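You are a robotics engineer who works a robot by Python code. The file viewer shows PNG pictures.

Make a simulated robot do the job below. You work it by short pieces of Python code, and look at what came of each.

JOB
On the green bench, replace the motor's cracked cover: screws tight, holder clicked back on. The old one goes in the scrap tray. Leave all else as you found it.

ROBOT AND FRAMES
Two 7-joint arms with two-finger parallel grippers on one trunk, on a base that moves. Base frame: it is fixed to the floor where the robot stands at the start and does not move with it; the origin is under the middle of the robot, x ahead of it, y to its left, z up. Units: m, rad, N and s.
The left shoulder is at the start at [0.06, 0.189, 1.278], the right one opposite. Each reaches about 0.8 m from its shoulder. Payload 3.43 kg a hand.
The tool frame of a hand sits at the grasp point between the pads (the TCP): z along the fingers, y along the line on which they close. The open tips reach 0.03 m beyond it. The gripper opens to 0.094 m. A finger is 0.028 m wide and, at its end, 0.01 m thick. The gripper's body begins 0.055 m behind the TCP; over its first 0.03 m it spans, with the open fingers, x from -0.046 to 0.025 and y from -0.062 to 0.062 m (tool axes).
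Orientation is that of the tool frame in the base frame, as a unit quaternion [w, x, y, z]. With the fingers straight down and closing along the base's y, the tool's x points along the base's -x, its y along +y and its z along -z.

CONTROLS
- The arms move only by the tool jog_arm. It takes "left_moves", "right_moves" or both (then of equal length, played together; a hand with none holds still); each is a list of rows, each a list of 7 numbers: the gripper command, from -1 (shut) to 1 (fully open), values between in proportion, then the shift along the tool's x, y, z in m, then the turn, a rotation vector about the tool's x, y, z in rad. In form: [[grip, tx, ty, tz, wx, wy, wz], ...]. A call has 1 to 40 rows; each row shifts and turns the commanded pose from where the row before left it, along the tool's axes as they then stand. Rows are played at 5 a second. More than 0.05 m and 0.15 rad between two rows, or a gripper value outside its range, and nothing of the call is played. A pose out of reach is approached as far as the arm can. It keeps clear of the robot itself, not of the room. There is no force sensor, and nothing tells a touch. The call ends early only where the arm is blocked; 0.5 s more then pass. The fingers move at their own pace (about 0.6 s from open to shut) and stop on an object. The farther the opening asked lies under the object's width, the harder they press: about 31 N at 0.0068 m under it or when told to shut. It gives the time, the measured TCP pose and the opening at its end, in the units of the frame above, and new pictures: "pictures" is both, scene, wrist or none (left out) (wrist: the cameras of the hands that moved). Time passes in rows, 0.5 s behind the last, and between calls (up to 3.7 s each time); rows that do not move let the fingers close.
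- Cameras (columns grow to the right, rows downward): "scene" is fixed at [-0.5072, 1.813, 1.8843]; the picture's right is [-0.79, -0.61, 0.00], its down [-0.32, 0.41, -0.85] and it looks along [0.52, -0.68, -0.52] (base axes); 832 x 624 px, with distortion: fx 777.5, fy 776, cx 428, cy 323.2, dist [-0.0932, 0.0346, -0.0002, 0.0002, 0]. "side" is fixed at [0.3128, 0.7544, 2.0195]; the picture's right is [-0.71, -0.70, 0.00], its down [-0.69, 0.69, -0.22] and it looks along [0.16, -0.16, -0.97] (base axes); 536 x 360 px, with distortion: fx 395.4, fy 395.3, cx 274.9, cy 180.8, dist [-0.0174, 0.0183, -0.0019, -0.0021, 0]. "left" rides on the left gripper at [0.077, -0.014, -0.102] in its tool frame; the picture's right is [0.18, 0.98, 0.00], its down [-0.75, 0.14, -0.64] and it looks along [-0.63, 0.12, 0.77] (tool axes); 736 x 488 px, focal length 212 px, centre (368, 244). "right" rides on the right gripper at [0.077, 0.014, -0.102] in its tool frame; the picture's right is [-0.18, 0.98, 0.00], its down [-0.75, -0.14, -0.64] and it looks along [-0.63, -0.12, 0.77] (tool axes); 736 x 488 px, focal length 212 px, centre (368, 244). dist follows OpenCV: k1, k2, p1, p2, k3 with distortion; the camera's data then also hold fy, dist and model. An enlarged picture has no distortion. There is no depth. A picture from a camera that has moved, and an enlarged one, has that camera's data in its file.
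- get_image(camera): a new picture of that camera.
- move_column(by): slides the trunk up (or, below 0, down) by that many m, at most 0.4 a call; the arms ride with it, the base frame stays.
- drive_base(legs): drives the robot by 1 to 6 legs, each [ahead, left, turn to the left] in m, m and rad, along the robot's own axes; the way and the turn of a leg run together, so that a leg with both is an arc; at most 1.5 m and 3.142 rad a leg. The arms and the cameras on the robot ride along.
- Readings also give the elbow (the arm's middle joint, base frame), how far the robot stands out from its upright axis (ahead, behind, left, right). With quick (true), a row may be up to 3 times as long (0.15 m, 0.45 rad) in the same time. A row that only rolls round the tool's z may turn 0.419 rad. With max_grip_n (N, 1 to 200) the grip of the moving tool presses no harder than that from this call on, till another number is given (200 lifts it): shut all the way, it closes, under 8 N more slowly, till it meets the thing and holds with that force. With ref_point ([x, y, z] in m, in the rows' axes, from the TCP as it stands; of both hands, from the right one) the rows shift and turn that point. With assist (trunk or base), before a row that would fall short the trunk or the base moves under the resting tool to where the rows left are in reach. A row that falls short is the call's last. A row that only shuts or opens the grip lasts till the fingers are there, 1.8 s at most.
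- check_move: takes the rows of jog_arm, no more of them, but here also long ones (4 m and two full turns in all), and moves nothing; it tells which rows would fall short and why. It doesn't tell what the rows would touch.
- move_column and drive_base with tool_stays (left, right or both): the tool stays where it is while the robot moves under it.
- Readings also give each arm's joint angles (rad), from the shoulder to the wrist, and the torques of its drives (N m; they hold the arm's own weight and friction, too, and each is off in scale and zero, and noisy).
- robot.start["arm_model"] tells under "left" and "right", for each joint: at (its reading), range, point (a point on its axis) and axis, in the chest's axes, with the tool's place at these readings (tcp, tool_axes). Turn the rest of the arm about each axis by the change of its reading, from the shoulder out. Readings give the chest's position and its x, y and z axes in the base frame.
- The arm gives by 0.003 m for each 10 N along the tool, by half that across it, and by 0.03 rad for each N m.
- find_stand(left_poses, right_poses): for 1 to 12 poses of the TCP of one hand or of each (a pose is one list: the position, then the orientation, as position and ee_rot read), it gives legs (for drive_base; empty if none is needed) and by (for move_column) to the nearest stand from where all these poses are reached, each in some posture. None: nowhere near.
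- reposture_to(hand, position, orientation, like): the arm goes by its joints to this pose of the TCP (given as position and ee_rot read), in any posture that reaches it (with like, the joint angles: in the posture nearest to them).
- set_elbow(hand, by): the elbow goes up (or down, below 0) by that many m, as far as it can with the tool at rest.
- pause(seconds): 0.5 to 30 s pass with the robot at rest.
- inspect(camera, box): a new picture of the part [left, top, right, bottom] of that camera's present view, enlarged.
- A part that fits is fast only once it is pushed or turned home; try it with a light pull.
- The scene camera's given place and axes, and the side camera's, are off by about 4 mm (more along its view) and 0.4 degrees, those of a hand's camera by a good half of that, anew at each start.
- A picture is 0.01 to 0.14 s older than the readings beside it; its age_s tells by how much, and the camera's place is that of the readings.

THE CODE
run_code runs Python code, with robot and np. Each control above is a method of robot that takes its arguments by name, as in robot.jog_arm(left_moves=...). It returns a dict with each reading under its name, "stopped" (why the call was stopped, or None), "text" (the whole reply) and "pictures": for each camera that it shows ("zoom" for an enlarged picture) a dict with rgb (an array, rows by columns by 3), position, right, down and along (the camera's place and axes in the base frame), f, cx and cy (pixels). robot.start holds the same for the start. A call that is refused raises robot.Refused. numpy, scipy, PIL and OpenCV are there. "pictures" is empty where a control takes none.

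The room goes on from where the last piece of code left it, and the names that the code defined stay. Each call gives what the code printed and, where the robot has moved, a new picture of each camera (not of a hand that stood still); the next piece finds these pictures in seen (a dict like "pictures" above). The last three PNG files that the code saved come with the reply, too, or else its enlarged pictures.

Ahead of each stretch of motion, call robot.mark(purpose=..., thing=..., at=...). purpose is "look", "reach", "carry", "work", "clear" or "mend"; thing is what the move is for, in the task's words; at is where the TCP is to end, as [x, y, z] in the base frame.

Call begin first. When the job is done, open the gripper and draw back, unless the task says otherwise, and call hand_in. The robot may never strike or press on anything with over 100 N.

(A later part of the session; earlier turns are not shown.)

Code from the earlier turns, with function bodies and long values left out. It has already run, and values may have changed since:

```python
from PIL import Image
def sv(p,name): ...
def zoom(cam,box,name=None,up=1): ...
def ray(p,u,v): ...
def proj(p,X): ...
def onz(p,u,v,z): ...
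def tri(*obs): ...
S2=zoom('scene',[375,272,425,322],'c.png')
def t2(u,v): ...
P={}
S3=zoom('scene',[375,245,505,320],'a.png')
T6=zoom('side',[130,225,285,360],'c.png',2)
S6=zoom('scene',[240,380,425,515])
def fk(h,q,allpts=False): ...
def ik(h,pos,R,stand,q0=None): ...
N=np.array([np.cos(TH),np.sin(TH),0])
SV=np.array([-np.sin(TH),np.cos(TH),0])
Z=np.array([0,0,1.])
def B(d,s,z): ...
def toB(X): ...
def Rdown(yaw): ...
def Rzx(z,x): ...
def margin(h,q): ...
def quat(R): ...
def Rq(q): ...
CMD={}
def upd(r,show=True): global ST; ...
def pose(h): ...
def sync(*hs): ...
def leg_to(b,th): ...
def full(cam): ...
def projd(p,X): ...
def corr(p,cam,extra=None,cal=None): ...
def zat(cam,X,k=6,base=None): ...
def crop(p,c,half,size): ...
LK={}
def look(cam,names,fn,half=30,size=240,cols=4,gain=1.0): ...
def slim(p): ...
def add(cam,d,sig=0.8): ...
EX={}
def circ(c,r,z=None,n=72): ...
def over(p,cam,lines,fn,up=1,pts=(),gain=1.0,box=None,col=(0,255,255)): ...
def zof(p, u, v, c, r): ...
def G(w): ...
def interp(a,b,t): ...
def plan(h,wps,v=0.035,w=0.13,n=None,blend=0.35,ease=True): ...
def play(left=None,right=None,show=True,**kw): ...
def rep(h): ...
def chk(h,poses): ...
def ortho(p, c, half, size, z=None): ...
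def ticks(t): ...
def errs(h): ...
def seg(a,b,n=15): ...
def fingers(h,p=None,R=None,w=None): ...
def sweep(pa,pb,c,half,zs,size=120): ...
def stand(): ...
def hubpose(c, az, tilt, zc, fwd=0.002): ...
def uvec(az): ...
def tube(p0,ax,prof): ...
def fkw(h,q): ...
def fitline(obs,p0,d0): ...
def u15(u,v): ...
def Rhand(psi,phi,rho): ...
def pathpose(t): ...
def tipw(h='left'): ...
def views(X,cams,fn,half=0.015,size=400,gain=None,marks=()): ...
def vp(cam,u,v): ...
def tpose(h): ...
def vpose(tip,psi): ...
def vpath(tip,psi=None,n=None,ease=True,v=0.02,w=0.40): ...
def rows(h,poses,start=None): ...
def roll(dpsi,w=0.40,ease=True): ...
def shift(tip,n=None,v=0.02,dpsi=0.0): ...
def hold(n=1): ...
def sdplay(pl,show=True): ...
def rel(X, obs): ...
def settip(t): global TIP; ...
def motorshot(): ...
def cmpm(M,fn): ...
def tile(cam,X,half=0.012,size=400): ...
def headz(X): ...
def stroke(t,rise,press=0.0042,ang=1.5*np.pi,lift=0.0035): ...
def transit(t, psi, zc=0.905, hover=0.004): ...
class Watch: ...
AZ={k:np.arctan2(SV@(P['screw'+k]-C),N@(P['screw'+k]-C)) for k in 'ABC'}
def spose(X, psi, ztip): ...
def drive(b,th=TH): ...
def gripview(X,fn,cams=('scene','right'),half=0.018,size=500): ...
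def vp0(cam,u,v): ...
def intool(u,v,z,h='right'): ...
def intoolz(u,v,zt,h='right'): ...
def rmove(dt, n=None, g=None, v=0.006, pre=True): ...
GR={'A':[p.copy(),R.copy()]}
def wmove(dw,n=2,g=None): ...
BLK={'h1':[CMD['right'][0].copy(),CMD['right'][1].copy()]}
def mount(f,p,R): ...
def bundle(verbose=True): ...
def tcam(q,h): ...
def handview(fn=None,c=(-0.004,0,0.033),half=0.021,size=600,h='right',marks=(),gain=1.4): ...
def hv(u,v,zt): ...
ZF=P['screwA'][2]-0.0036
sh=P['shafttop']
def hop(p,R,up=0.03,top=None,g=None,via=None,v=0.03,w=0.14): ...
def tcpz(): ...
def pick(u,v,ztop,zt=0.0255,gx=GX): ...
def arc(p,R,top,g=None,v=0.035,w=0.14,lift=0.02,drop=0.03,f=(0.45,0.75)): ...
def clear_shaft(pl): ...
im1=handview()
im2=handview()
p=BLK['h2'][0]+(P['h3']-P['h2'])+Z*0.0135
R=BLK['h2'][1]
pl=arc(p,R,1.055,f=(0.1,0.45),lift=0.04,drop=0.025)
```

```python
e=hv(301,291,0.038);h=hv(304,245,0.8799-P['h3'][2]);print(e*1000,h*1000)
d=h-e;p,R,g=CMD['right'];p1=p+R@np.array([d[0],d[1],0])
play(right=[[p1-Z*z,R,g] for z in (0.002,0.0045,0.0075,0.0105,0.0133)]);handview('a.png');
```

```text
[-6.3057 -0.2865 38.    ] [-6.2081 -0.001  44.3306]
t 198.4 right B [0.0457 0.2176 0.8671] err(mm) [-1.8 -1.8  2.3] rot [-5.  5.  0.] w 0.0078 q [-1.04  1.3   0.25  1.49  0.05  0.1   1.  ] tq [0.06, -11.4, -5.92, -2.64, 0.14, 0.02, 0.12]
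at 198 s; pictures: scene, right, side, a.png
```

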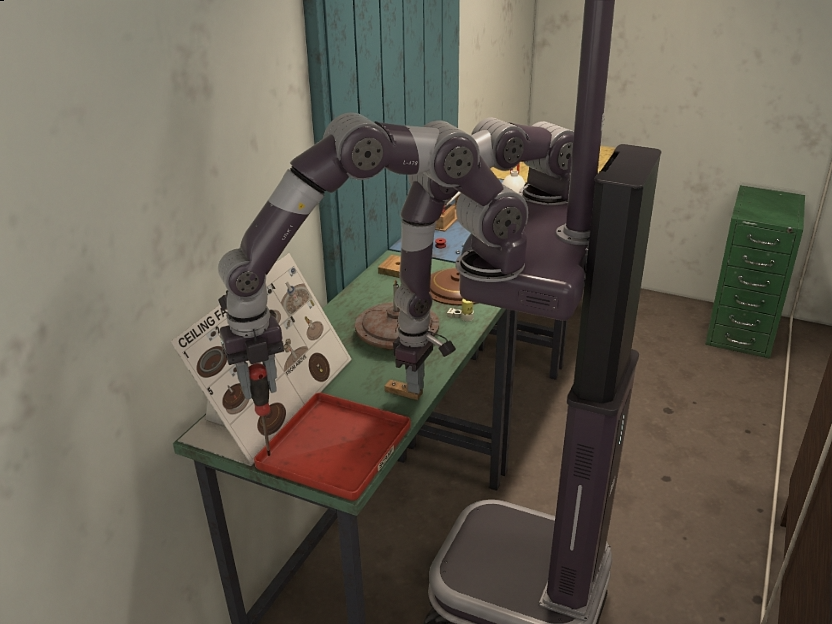

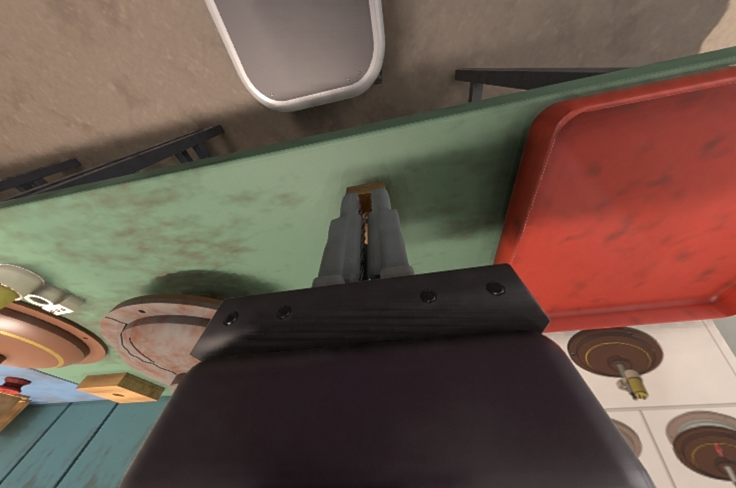

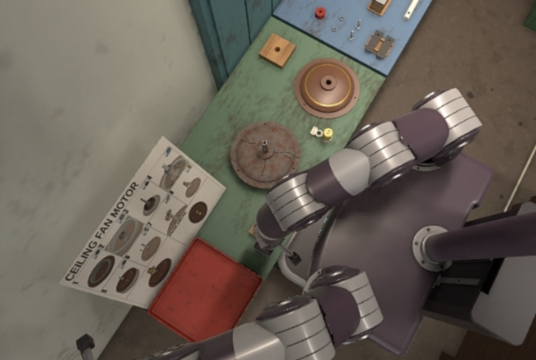

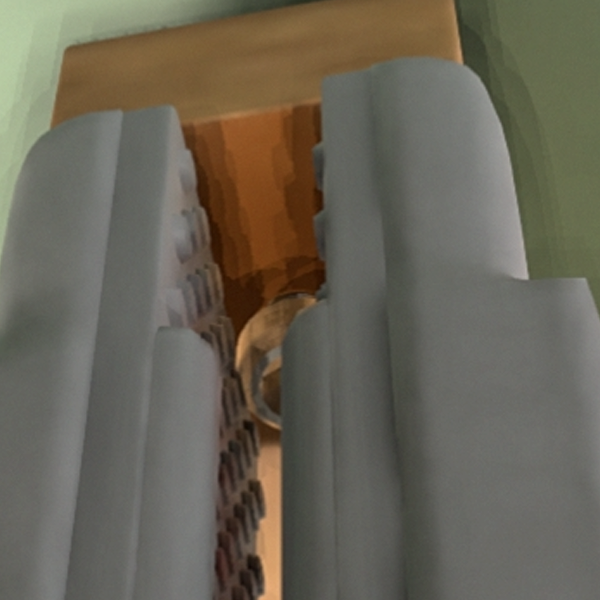

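```python
BLK['h3']=[CMD['right'][0].copy(),CMD['right'][1].copy()]
robot.mark(purpose='clear',thing='screw C',at=list(CMD['right'][0]+Z*0.03))
play(right=[[CMD['right'][0],CMD['right'][1],G(0.016)]]);im1=handview()
for k in 'ABC': P['o'+k]=np.r_[P['screw'+k][:2],0.859]
P['ohub']=np.r_[sh[:2],0.895]
look('scene',['oA','oB','shafttop','nhub'],'a.png',half=25);look('side',['oA','oB','oC','shafttop','nh1','nh2','nh3','nhub'],'b.png',half=25)
cT6=corr(T6,'side');cS6=corr(S6,'scene')
TC=B(0.124,0.451,0.842)
def rect(c,a,b,z): 
    k=[B(c[0]+i*a,c[1]+j*b,z) for i,j in[(-1,-1),(-1,1),(1,1),(1,-1),(-1,-1)]];return [seg(k[i],k[i+1],30) for i in range(4)]
S6['cam']='scene';T6['cam']='side'
i1=over(S6,'scene',rect((0.124,0.451),0.115,0.125,0.842),None,gain=1.3);i2=over(T6,'side',rect((0.124,0.451),0.115,0.125,0.842),None,up=1.755,gain=1.3)
Image.fromarray(np.hstack([i1[:626],i2[:626,150:750]])).save('c.png')
```

```text
t 198.9 right B [0.0459 0.2172 0.8686] err(mm) [-1.6 -2.2  3.8] rot [-5.  5.  0.] w 0.016 q [-1.04  1.3   0.25  1.49  0.05  0.1   1.  ] tq [-0.12, -11.6, -5.81, -2.23, 0.12, 0.0, 0.1]
at 199 s; pictures: scene, right, side, a.png, b.png, c.png
```

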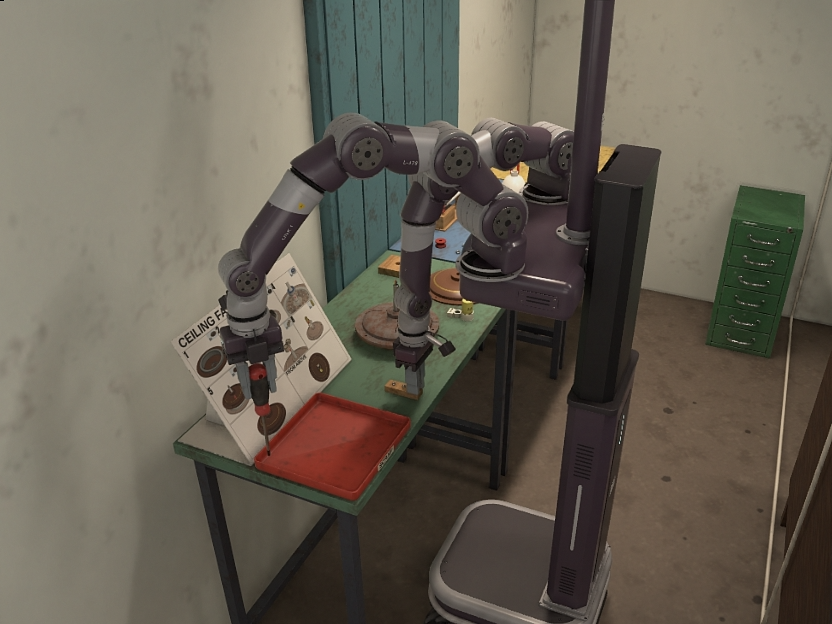

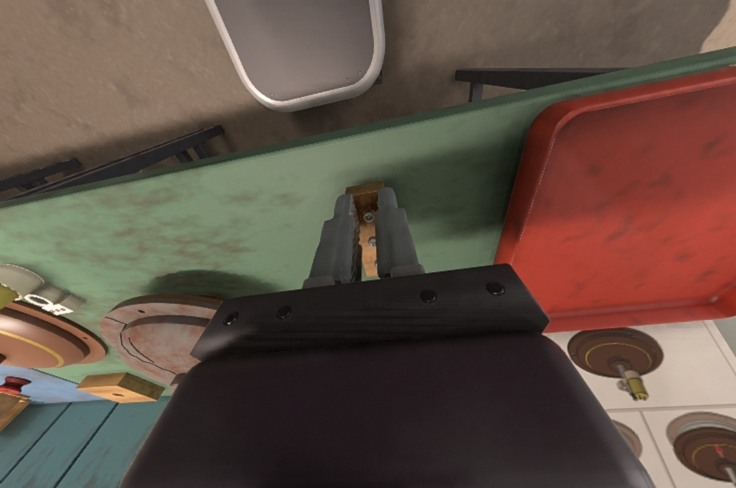

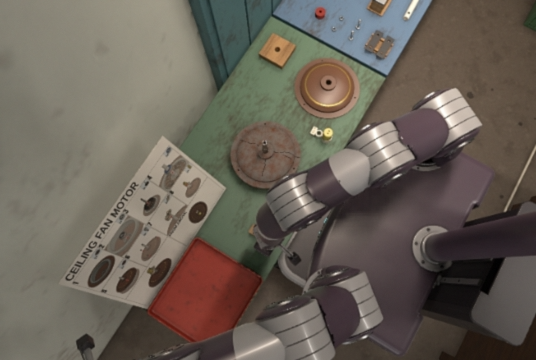

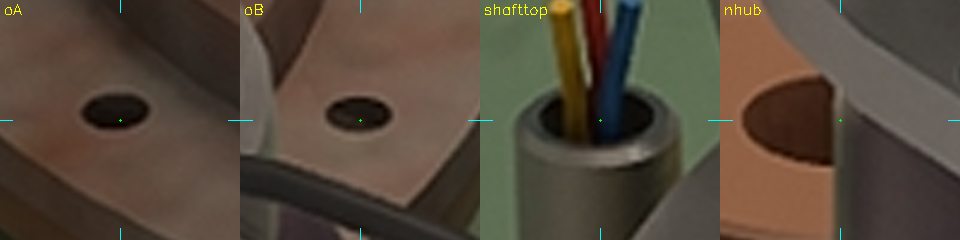

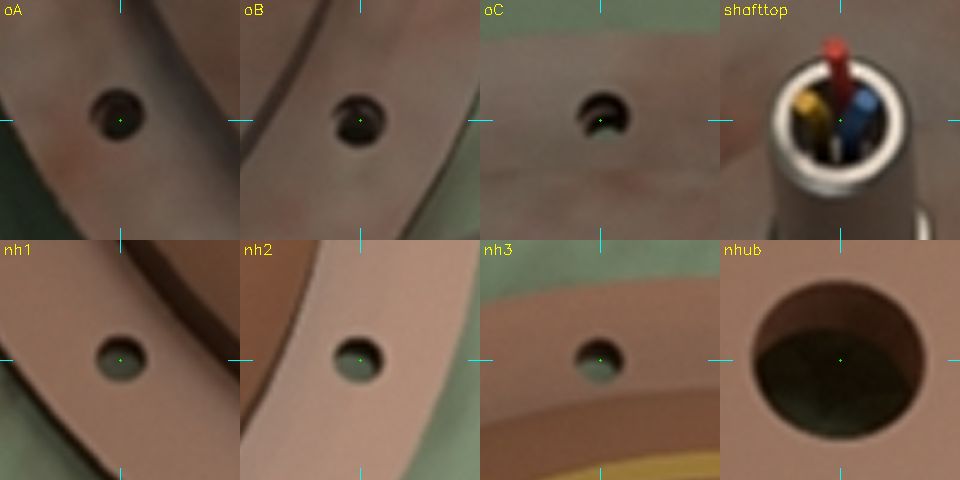

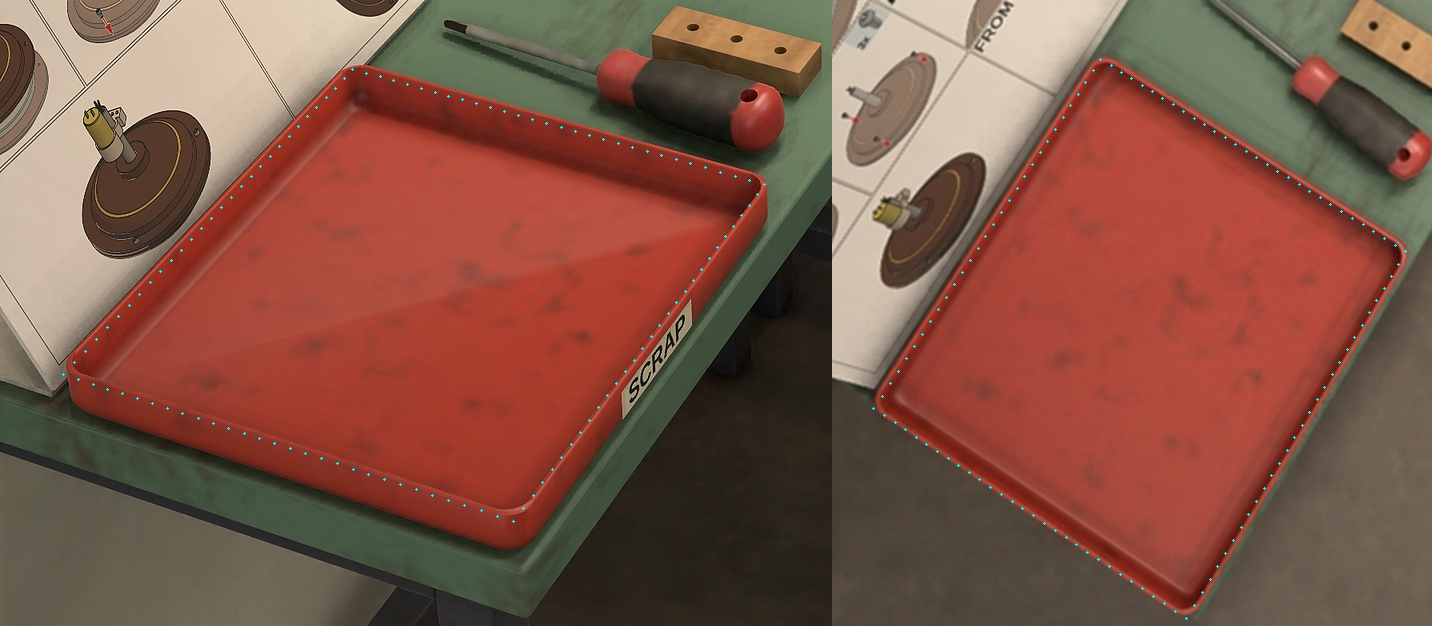

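```python
def lk(cam,n,u,v):
    q,c,s,u0,v0=LK[(cam,n)];return (corr(q,cam,EX.get((cam,q['t']))),*(c+np.array([u-u0,v-v0])/s))
for n,a_,b_ in [('oA',(115,111),(117,115)),('oB',(358,114),(358,120))]:
    P[n],e=tri(lk('scene',n,*a_),lk('side',n,*b_));print(n,toB(P[n]),e)
P['oC']=onz(*lk('side','oC',603,117),P['oA'][2]);print(toB(P['oC']))
cS=corr(S2,'scene');print('hub top',zof(cS,377,546,sh,0.0245),'hub bottom',zof(cS,377,587,sh,0.0245))
cS3=corr(S3,'scene');print('new hub top',zof(cS3,541,287,P['nhub'],0.0245),'bottom',zof(cS3,541,306,P['nhub'],0.0245))
TC=B(0.124,0.447,0.842);TL=np.radians(36)
for a_ in (-105,-95,-85):
    a_=np.radians(a_);q=[-0.3,1,0.6,1.3,1.5,0.6,0.8];print(np.degrees(a_))
    for nm,c,zc in [('hub',sh,0.887),('up',sh,1.04),('mid',B(0.13,0.25,0),0.99),('trayup',TC,0.92),('tray',TC,0.856)]:
        p,R=hubpose(c,a_,TL,zc);q,e=ik('right',p,R,stand(),q);print('  ',nm,np.round(q,2),round(e,4))
```

```text
oA [0.2404 0.0898 0.8597] [0.0001, 0.0001]
oB [ 0.0999 -0.0017  0.8597] [0.0, 0.0]
[ 0.2493 -0.0777  0.8597]
hub top 0.8949915410113944 hub bottom 0.8854728226474733
new hub top 0.8605243283880619 bottom 0.8510966847503589
-105.00000000000001
   hub [0.03 0.84 1.02 1.25 1.75 0.62 0.06] 0.0
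   up [0.03 0.38 0.83 1.74 1.53 0.61 0.33] 0.0
   mid [-0.78  0.49  1.02  1.38  2.35  0.43  0.3 ] 0.0
   trayup [-1.08  1.4   0.12  1.05  1.89  0.14  1.06] 0.0
   tray [-1.08  1.69 -0.03  0.89  1.76  0.14  1.2 ] 0.0
-95.0
   hub [0.04 0.92 0.88 1.26 1.51 0.63 0.12] 0.0
   up [0.04 0.46 0.74 1.71 1.31 0.65 0.38] 0.0
   mid [-0.73  0.57  0.92  1.4   2.05  0.47  0.4 ] 0.0
   trayup [-1.04  1.41  0.14  0.98  1.46  0.26  1.31] 0.0
   tray [-1.04  1.7   0.01  0.79  1.34  0.26  1.43] 0.0
-85.0
   hub [0.04 1.   0.76 1.27 1.29 0.65 0.19] 0.0
   up [0.04 0.54 0.65 1.67 1.11 0.71 0.43] 0.0
   mid [-0.69  0.65  0.8   1.42  1.77  0.52  0.48] 0.0
   trayup [-1.    1.45  0.15  0.88  1.2   0.39  1.41] 0.0
   tray [-1.    1.76  0.01  0.66  1.09  0.42  1.53] 0.0
at 199 s; pictures: none, as the robot has not moved
```

```python
aO=np.radians(-90)
RO=N*0.002+SV*0.0018-Z*0.002
pG,RG=hubpose(sh,aO,TL,0.8875);pG=pG+RO
a=CMD['right'];Rv=Rzx(-Z,uvec(np.radians(120)))
pl=plan('right',[(a[0]+Z*0.025,None,None),(B(0.14,0.09,1.02),Rv,G(0.05)),(pG+Z*0.135-SV*0.005,RG,G(0.066)),(pG+Z*0.02-SV*0.006,None,None)],v=0.033,w=0.13,blend=0.4)
print([np.round(toB(x[0]),3).tolist() for x in pl],len(pl))
pT,RT=hubpose(TC,aO,TL,0.856)
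chain=pl+[[pG,RG,0],[pG+Z*0.15,RG,0],[pG+Z*0.15+(pT-pG)*[.4,.4,0],RG,0],[pT+Z*0.06+RO,RG,0],[pT+RO,RG,0]]
chk('right',chain)
```

```text
[[0.048, 0.219, 0.875], [0.053, 0.212, 0.893], [0.064, 0.197, 0.911], [0.074, 0.182, 0.927], [0.085, 0.167, 0.943], [0.096, 0.152, 0.958], [0.107, 0.136, 0.973], [0.118, 0.121, 0.988], [0.129, 0.105, 1.002], [0.14, 0.088, 1.014], [0.151, 0.072, 1.024], [0.161, 0.057, 1.031], [0.169, 0.043, 1.037], [0.178, 0.029, 1.041], [0.187, 0.014, 1.042], [0.196, -0.0, 1.031], [0.199, -0.005, 1.001], [0.199, -0.005, 0.97], [0.199, -0.005, 0.948], [0.199, -0.005, 0.938]] 20
every row is in reach
at 199 s; pictures: scene, side
```

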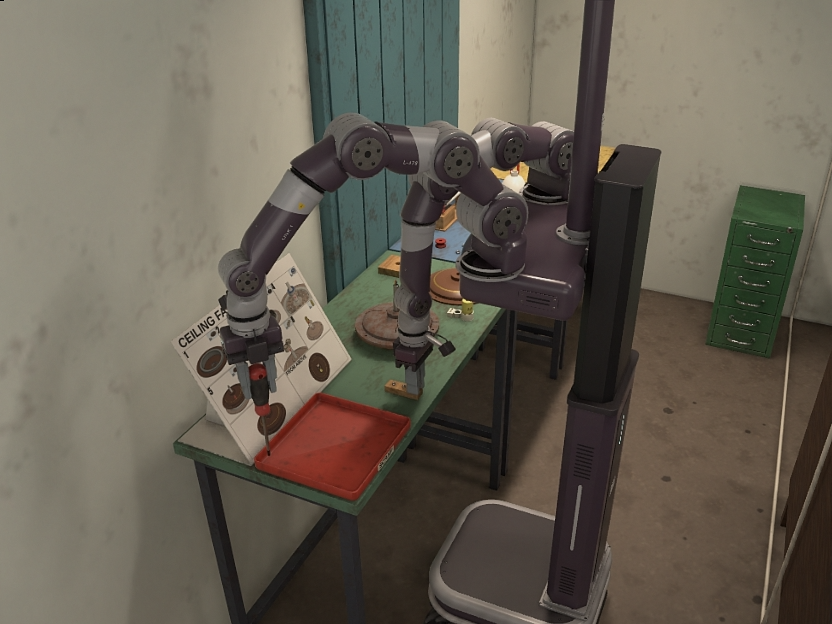

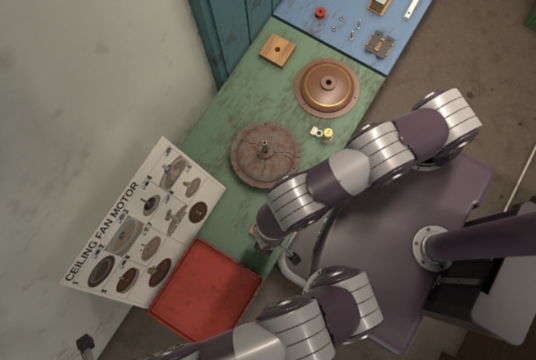

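```python
robot.mark(purpose='reach',thing='cracked cover, by its hub',at=list(pG))
play(right=pl,max_grip_n=200)
q=zat('right',np.r_[sh[:2],0.8965],k=2.5);over(q,'right',fingers('right')+[circ(sh,0.0245,0.8965,36),circ(sh,0.0072,n=24)],'a.png',up=1.4)
q=zat('scene',np.r_[sh[:2],0.93],k=7);over(q,'scene',fingers('right')+[circ(sh,0.0245,0.8965,36),circ(sh,0.0245,0.887,36)],'b.png',up=1.2,gain=1.5)
look('right',['oA','oB','oC','shafttop'],'c.png',half=40)
```

```text
t 203.4 right B [ 0.1961 -0.0072  0.9387] err(mm) [-2.5 -2.   0.7] rot [-1.  8. -0.] w 0.0658 q [0.06 0.84 0.94 1.22 1.32 0.65 0.23] tq [-0.07, -10.11, -5.49, -2.63, 0.18, 0.53, 0.19]
at 203 s; pictures: scene, right, side, a.png, b.png, c.png
```

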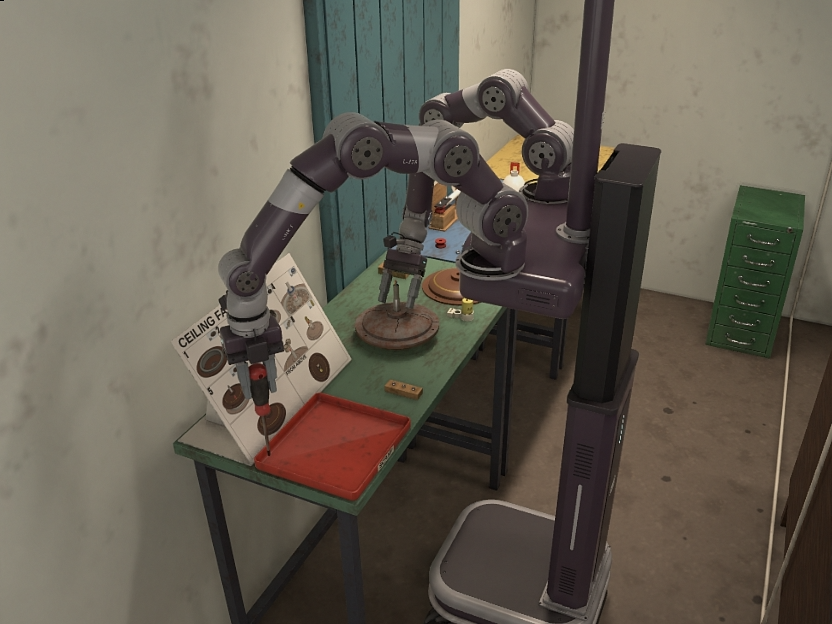

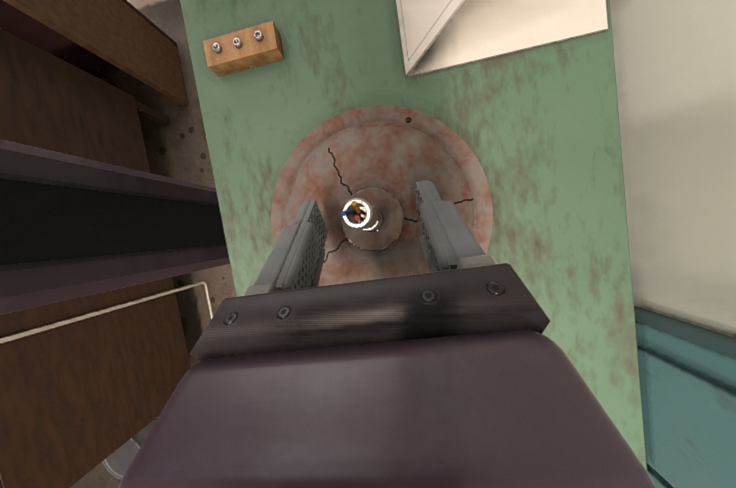

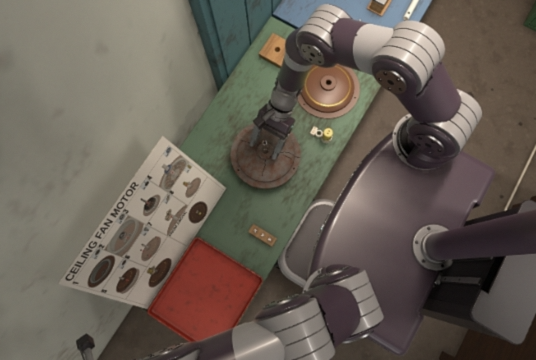

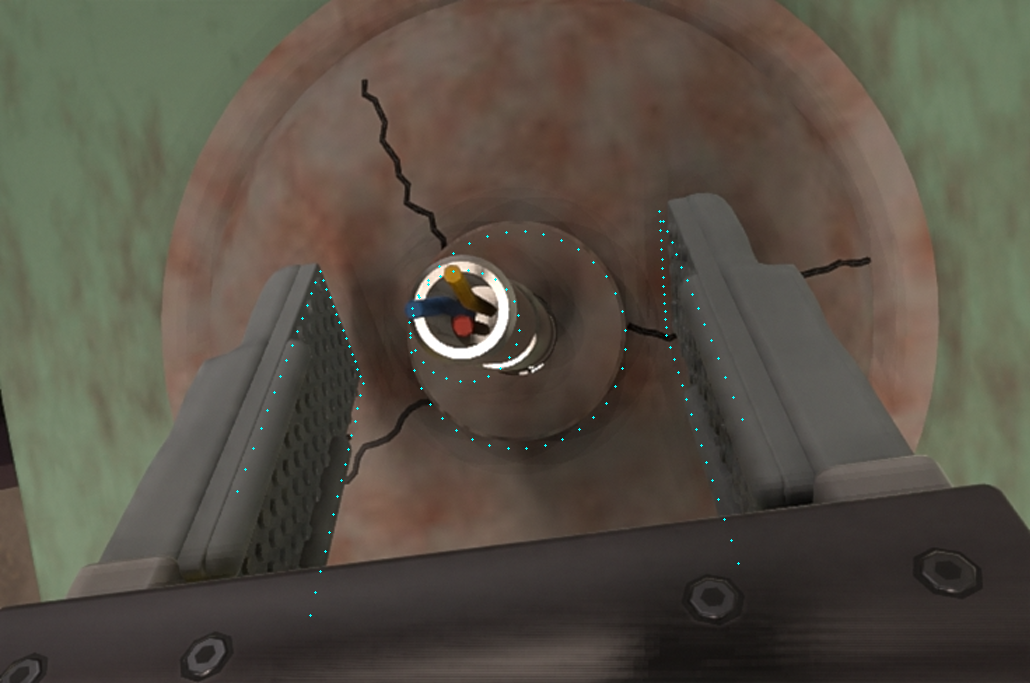

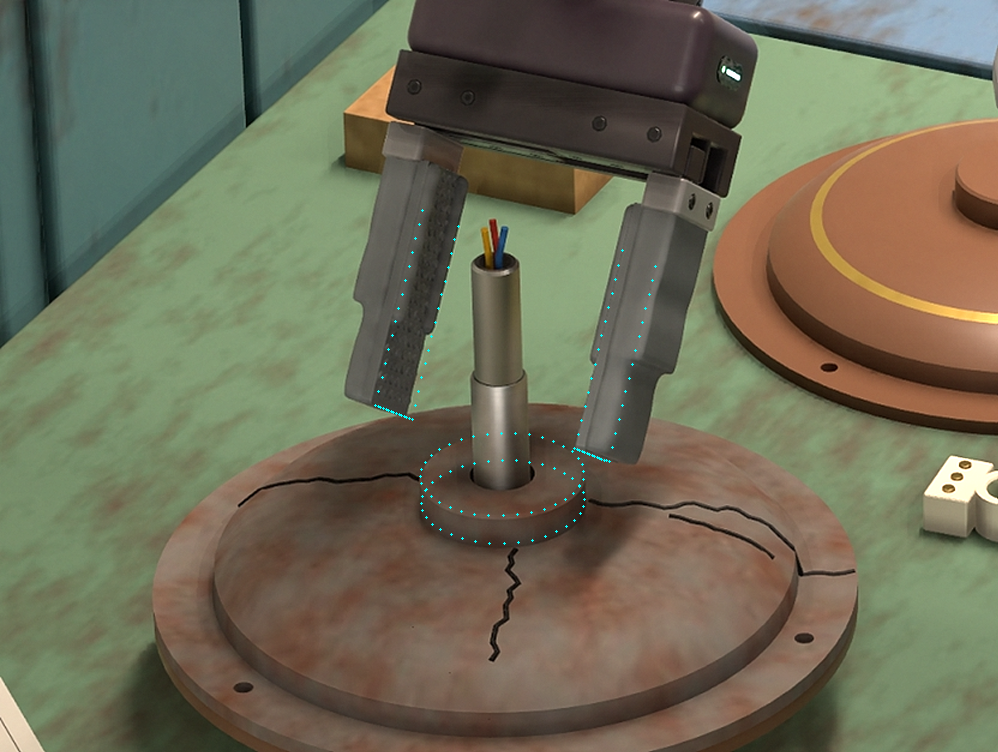

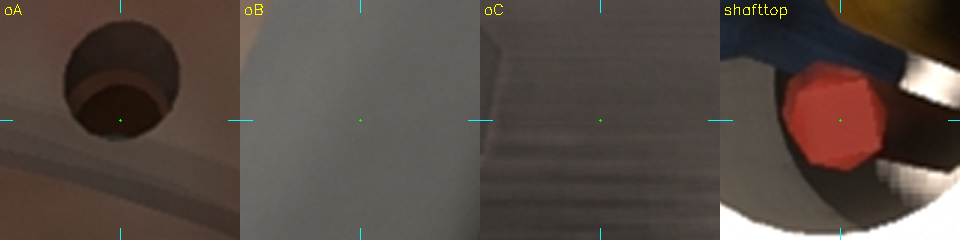

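```python
pG=pG+N*0.0004
play(right=plan('right',[(pG,None,G(0.060))],n=3)+[[pG,RG,-1.0]])
Mg=motorshot();qg=zat('right',np.r_[sh[:2],0.8965],k=2.2);OLDG=[pG.copy(),RG.copy(),pose('right')]
robot.mark(purpose='carry',thing='cracked cover to the scrap tray',at=list(pT+RO))
play(right=plan('right',[(pG+Z*0.012,)],n=4))
M1=motorshot();Image.fromarray(np.clip(np.vstack([Mg['rgb'][60:570],M1['rgb'][60:570]])*1.4,0,255).astype(np.uint8)).save('a.png')
```

```text
t 205.3 right B [ 0.1958 -0.0025  0.9199] err(mm) [-3.3 -3.3  1.9] rot [-1.  8.  1.] w 0.0496 q [0.05 0.92 0.94 1.16 1.35 0.65 0.22] tq [-0.23, -10.05, -5.81, -2.27, 0.06, 0.83, 0.28]
t 206.4 right B [ 0.1973 -0.0018  0.9287] err(mm) [-1.8 -2.6 -1.3] rot [-1.  8.  1.] w 0.0496 q [0.05 0.87 0.94 1.19 1.34 0.65 0.23] tq [0.44, -10.72, -6.64, -2.39, 0.14, 0.94, 0.15]
at 206 s; pictures: scene, right, side, a.png
```

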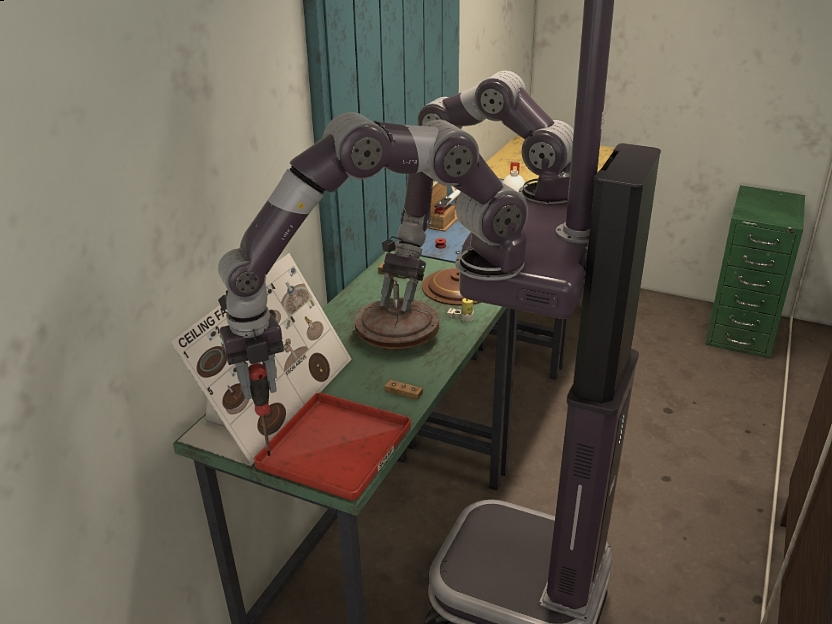

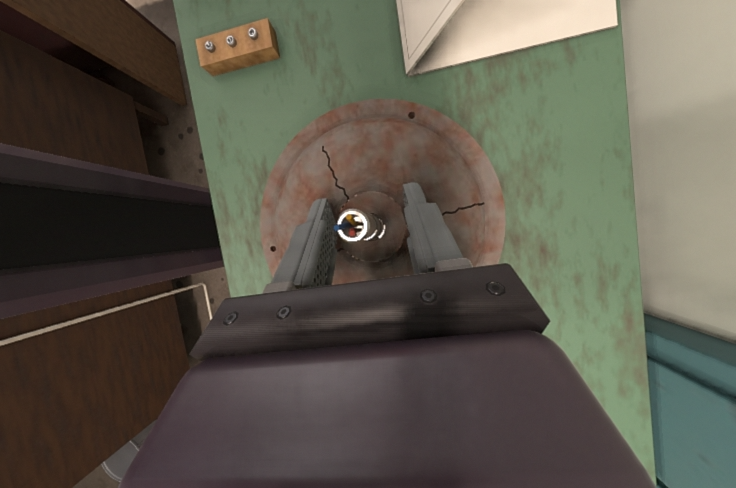

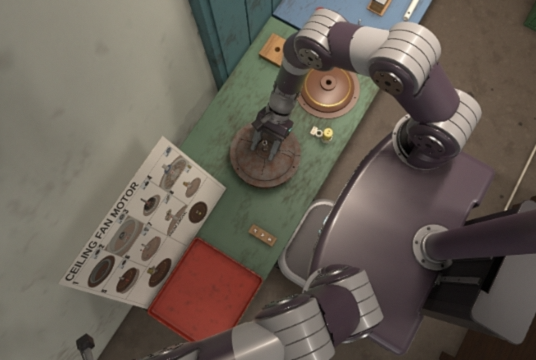

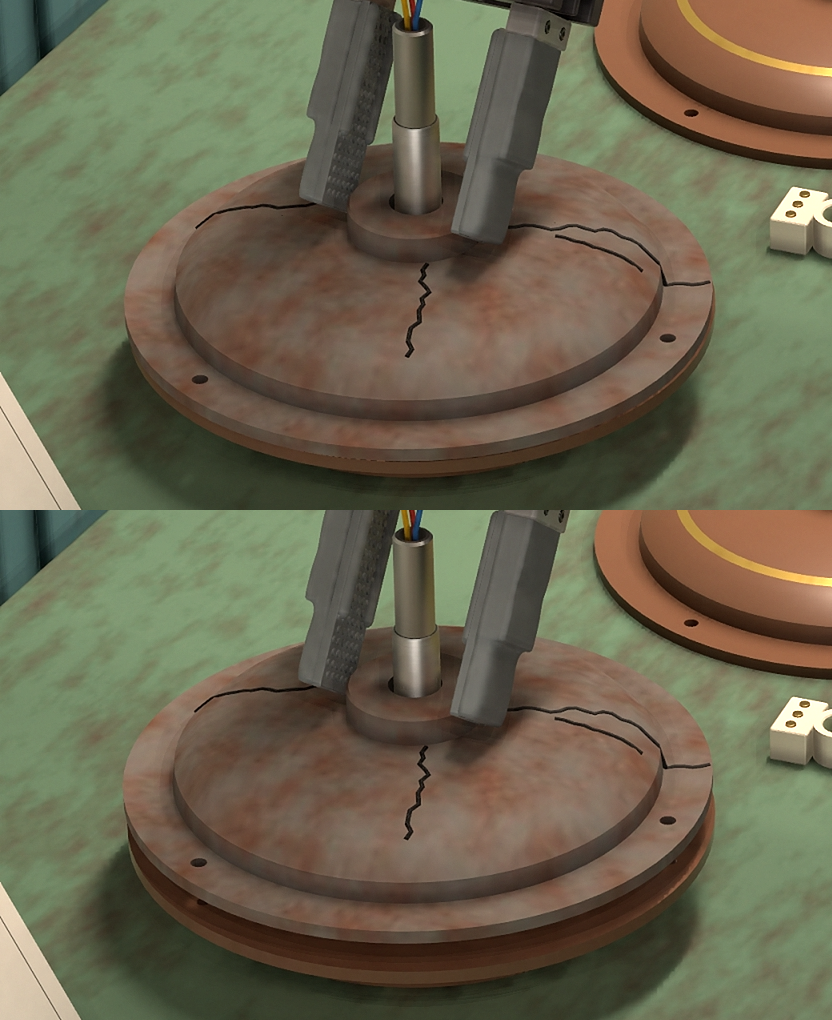

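```python
p0=CMD['right'][0]-N*0.0007
pT,RT=hubpose(TC,aO,TL,0.8553);pT=pT+N*0.0015+SV*0.002
a=[[p0+Z*z,RG,-1.0] for z in (0.006,0.016,0.030,0.048,0.068,0.090)]
sav=CMD['right'];CMD['right']=a[-1]
b=plan('right',[(p0+Z*0.165,),(np.r_[B(0.135,0.22,0)[:2],p0[2]+0.12],),(pT+Z*0.075,),(pT+Z*0.027,)],v=0.03,blend=0.3,ease=False)
b=b[:-1]+[interp(b[-2],b[-1],0.65),b[-1]]
CMD['right']=sav;print([np.round(toB(x[0]),3).tolist() for x in a+b]);chk('right',a+b)
```

```text
[[0.198, 0.001, 0.936], [0.198, 0.001, 0.946], [0.198, 0.001, 0.96], [0.198, 0.001, 0.978], [0.198, 0.001, 0.998], [0.198, 0.001, 1.02], [0.198, 0.001, 1.049], [0.198, 0.002, 1.077], [0.191, 0.026, 1.087], [0.183, 0.054, 1.084], [0.175, 0.081, 1.079], [0.167, 0.108, 1.073], [0.16, 0.135, 1.068], [0.152, 0.162, 1.062], [0.145, 0.189, 1.056], [0.14, 0.216, 1.048], [0.136, 0.243, 1.04], [0.133, 0.27, 1.03], [0.132, 0.297, 1.02], [0.131, 0.324, 1.01], [0.129, 0.35, 0.999], [0.128, 0.377, 0.989], [0.127, 0.403, 0.978], [0.126, 0.429, 0.965], [0.126, 0.445, 0.943], [0.126, 0.445, 0.925], [0.126, 0.445, 0.915]]
every row is in reach
at 206 s; pictures: scene, side
```

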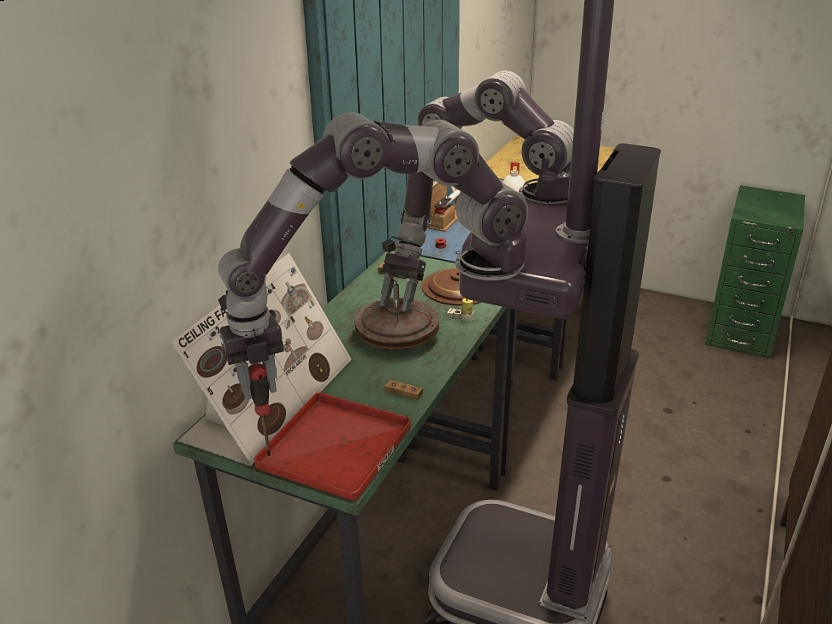

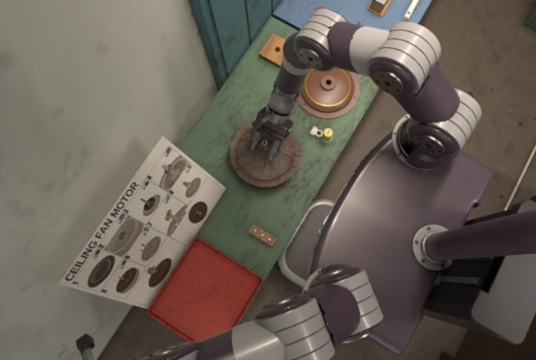

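```python
play(right=a+b)
q=zat('scene',TC,k=4.2);sv(q,'a.png')
Mo=motorshot();sv(Mo,'b.png');To=zat('side',np.r_[sh[:2],0.86],k=5);Image.fromarray(To['rgb']).resize((1072,714),Image.BICUBIC).save('c.png')
```

```text
t 212.3 right B [0.1218 0.4417 0.917 ] err(mm) [-3.7 -3.   2.2] rot [0. 9. 3.] w 0.0496 q [-1.02  1.55  0.14  0.81  1.32  0.33  1.37] tq [-0.63, -16.1, -9.89, -5.92, 0.37, 0.15, 0.12]
at 212 s; pictures: scene, right, side, a.png, b.png, c.png
```

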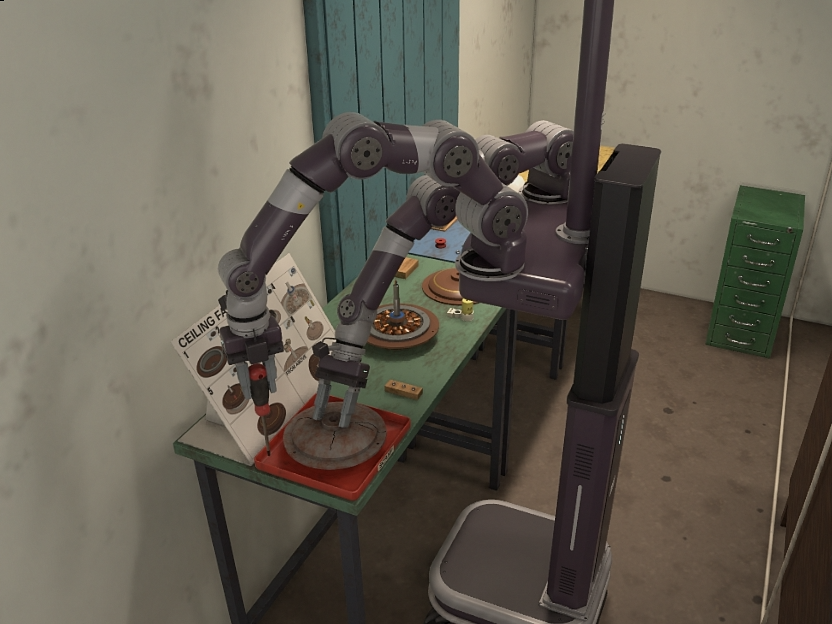

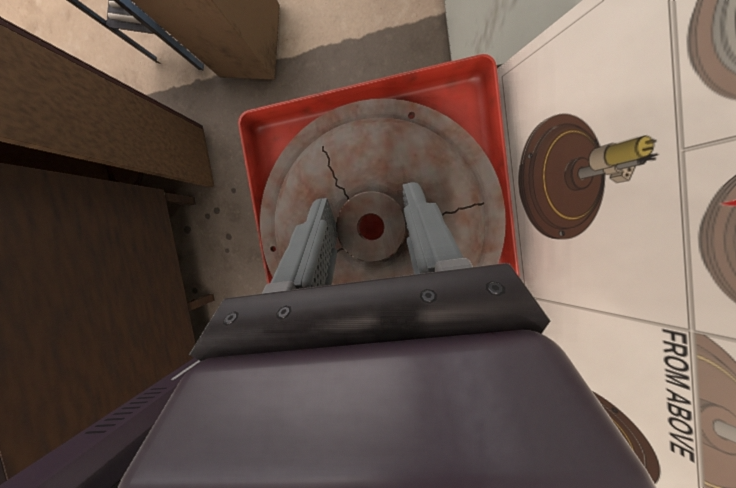

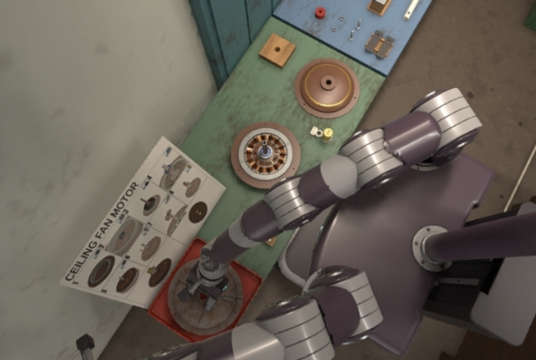

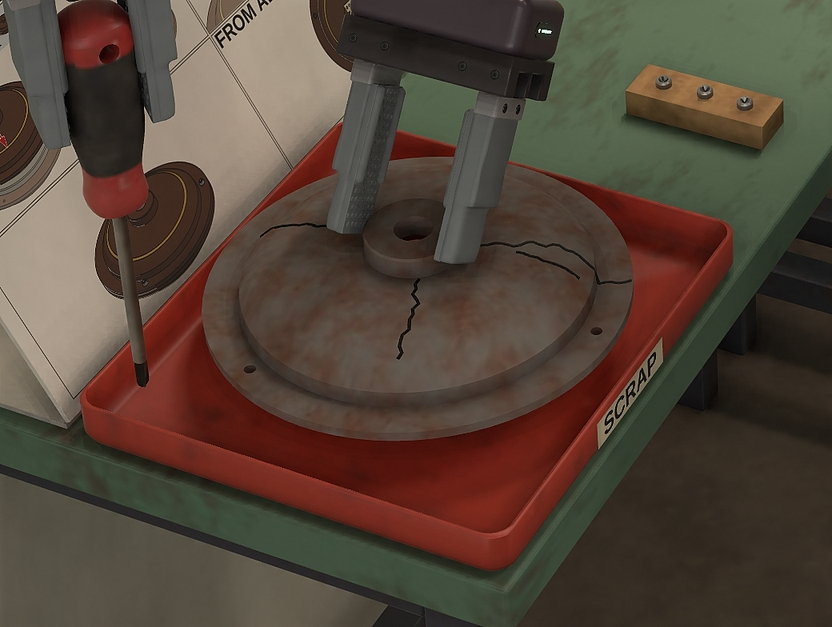

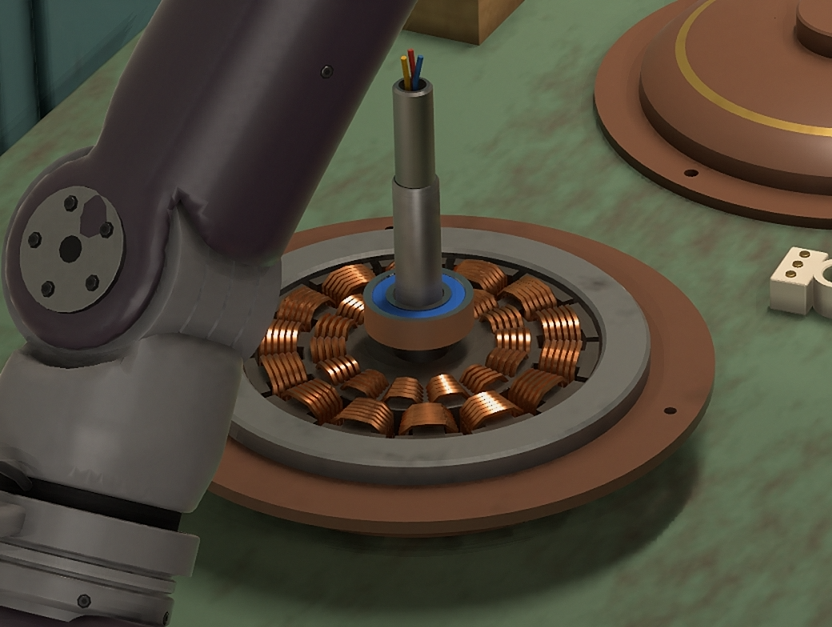

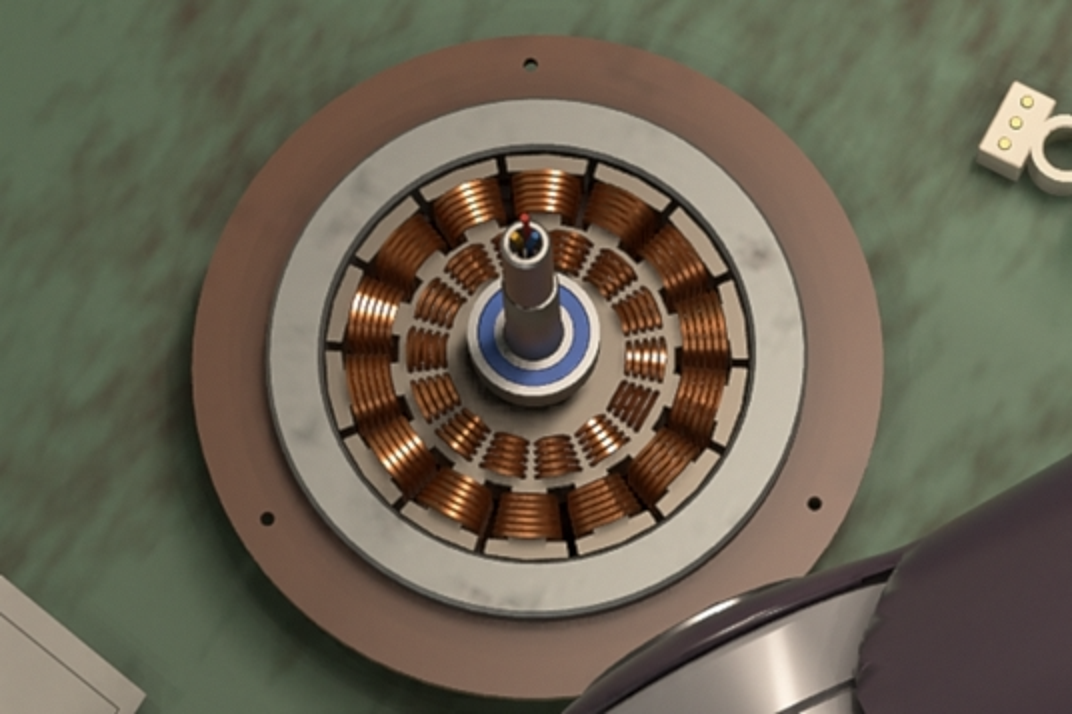

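```python
for k in 'ABC': P['t'+k]=np.r_[P['screw'+k][:2],0.8547]
look('side',['tA','tB','tC','shafttop'],'b.png',half=16);look('scene',['tB','shafttop'],'c.png',half=16,cols=2)
p=CMD['right'][0]+N*0.002+SV*0.001
play(right=[[p-Z*z,RG,-1.0] for z in (0.008,0.017,0.024,0.028,0.030)])
q=zat('scene',TC,k=4.2);sv(q,'a.png')
```

```text
t 213.7 right B [0.1241 0.4437 0.8881] err(mm) [-3.4 -2.   3.3] rot [1. 6. 2.] w 0.0496 q [-1.01  1.73  0.02  0.7   1.2   0.34  1.49] tq [-0.27, -13.75, -8.46, -5.38, 0.31, 0.02, 0.25]
at 214 s; pictures: scene, right, side, b.png, c.png, a.png
```

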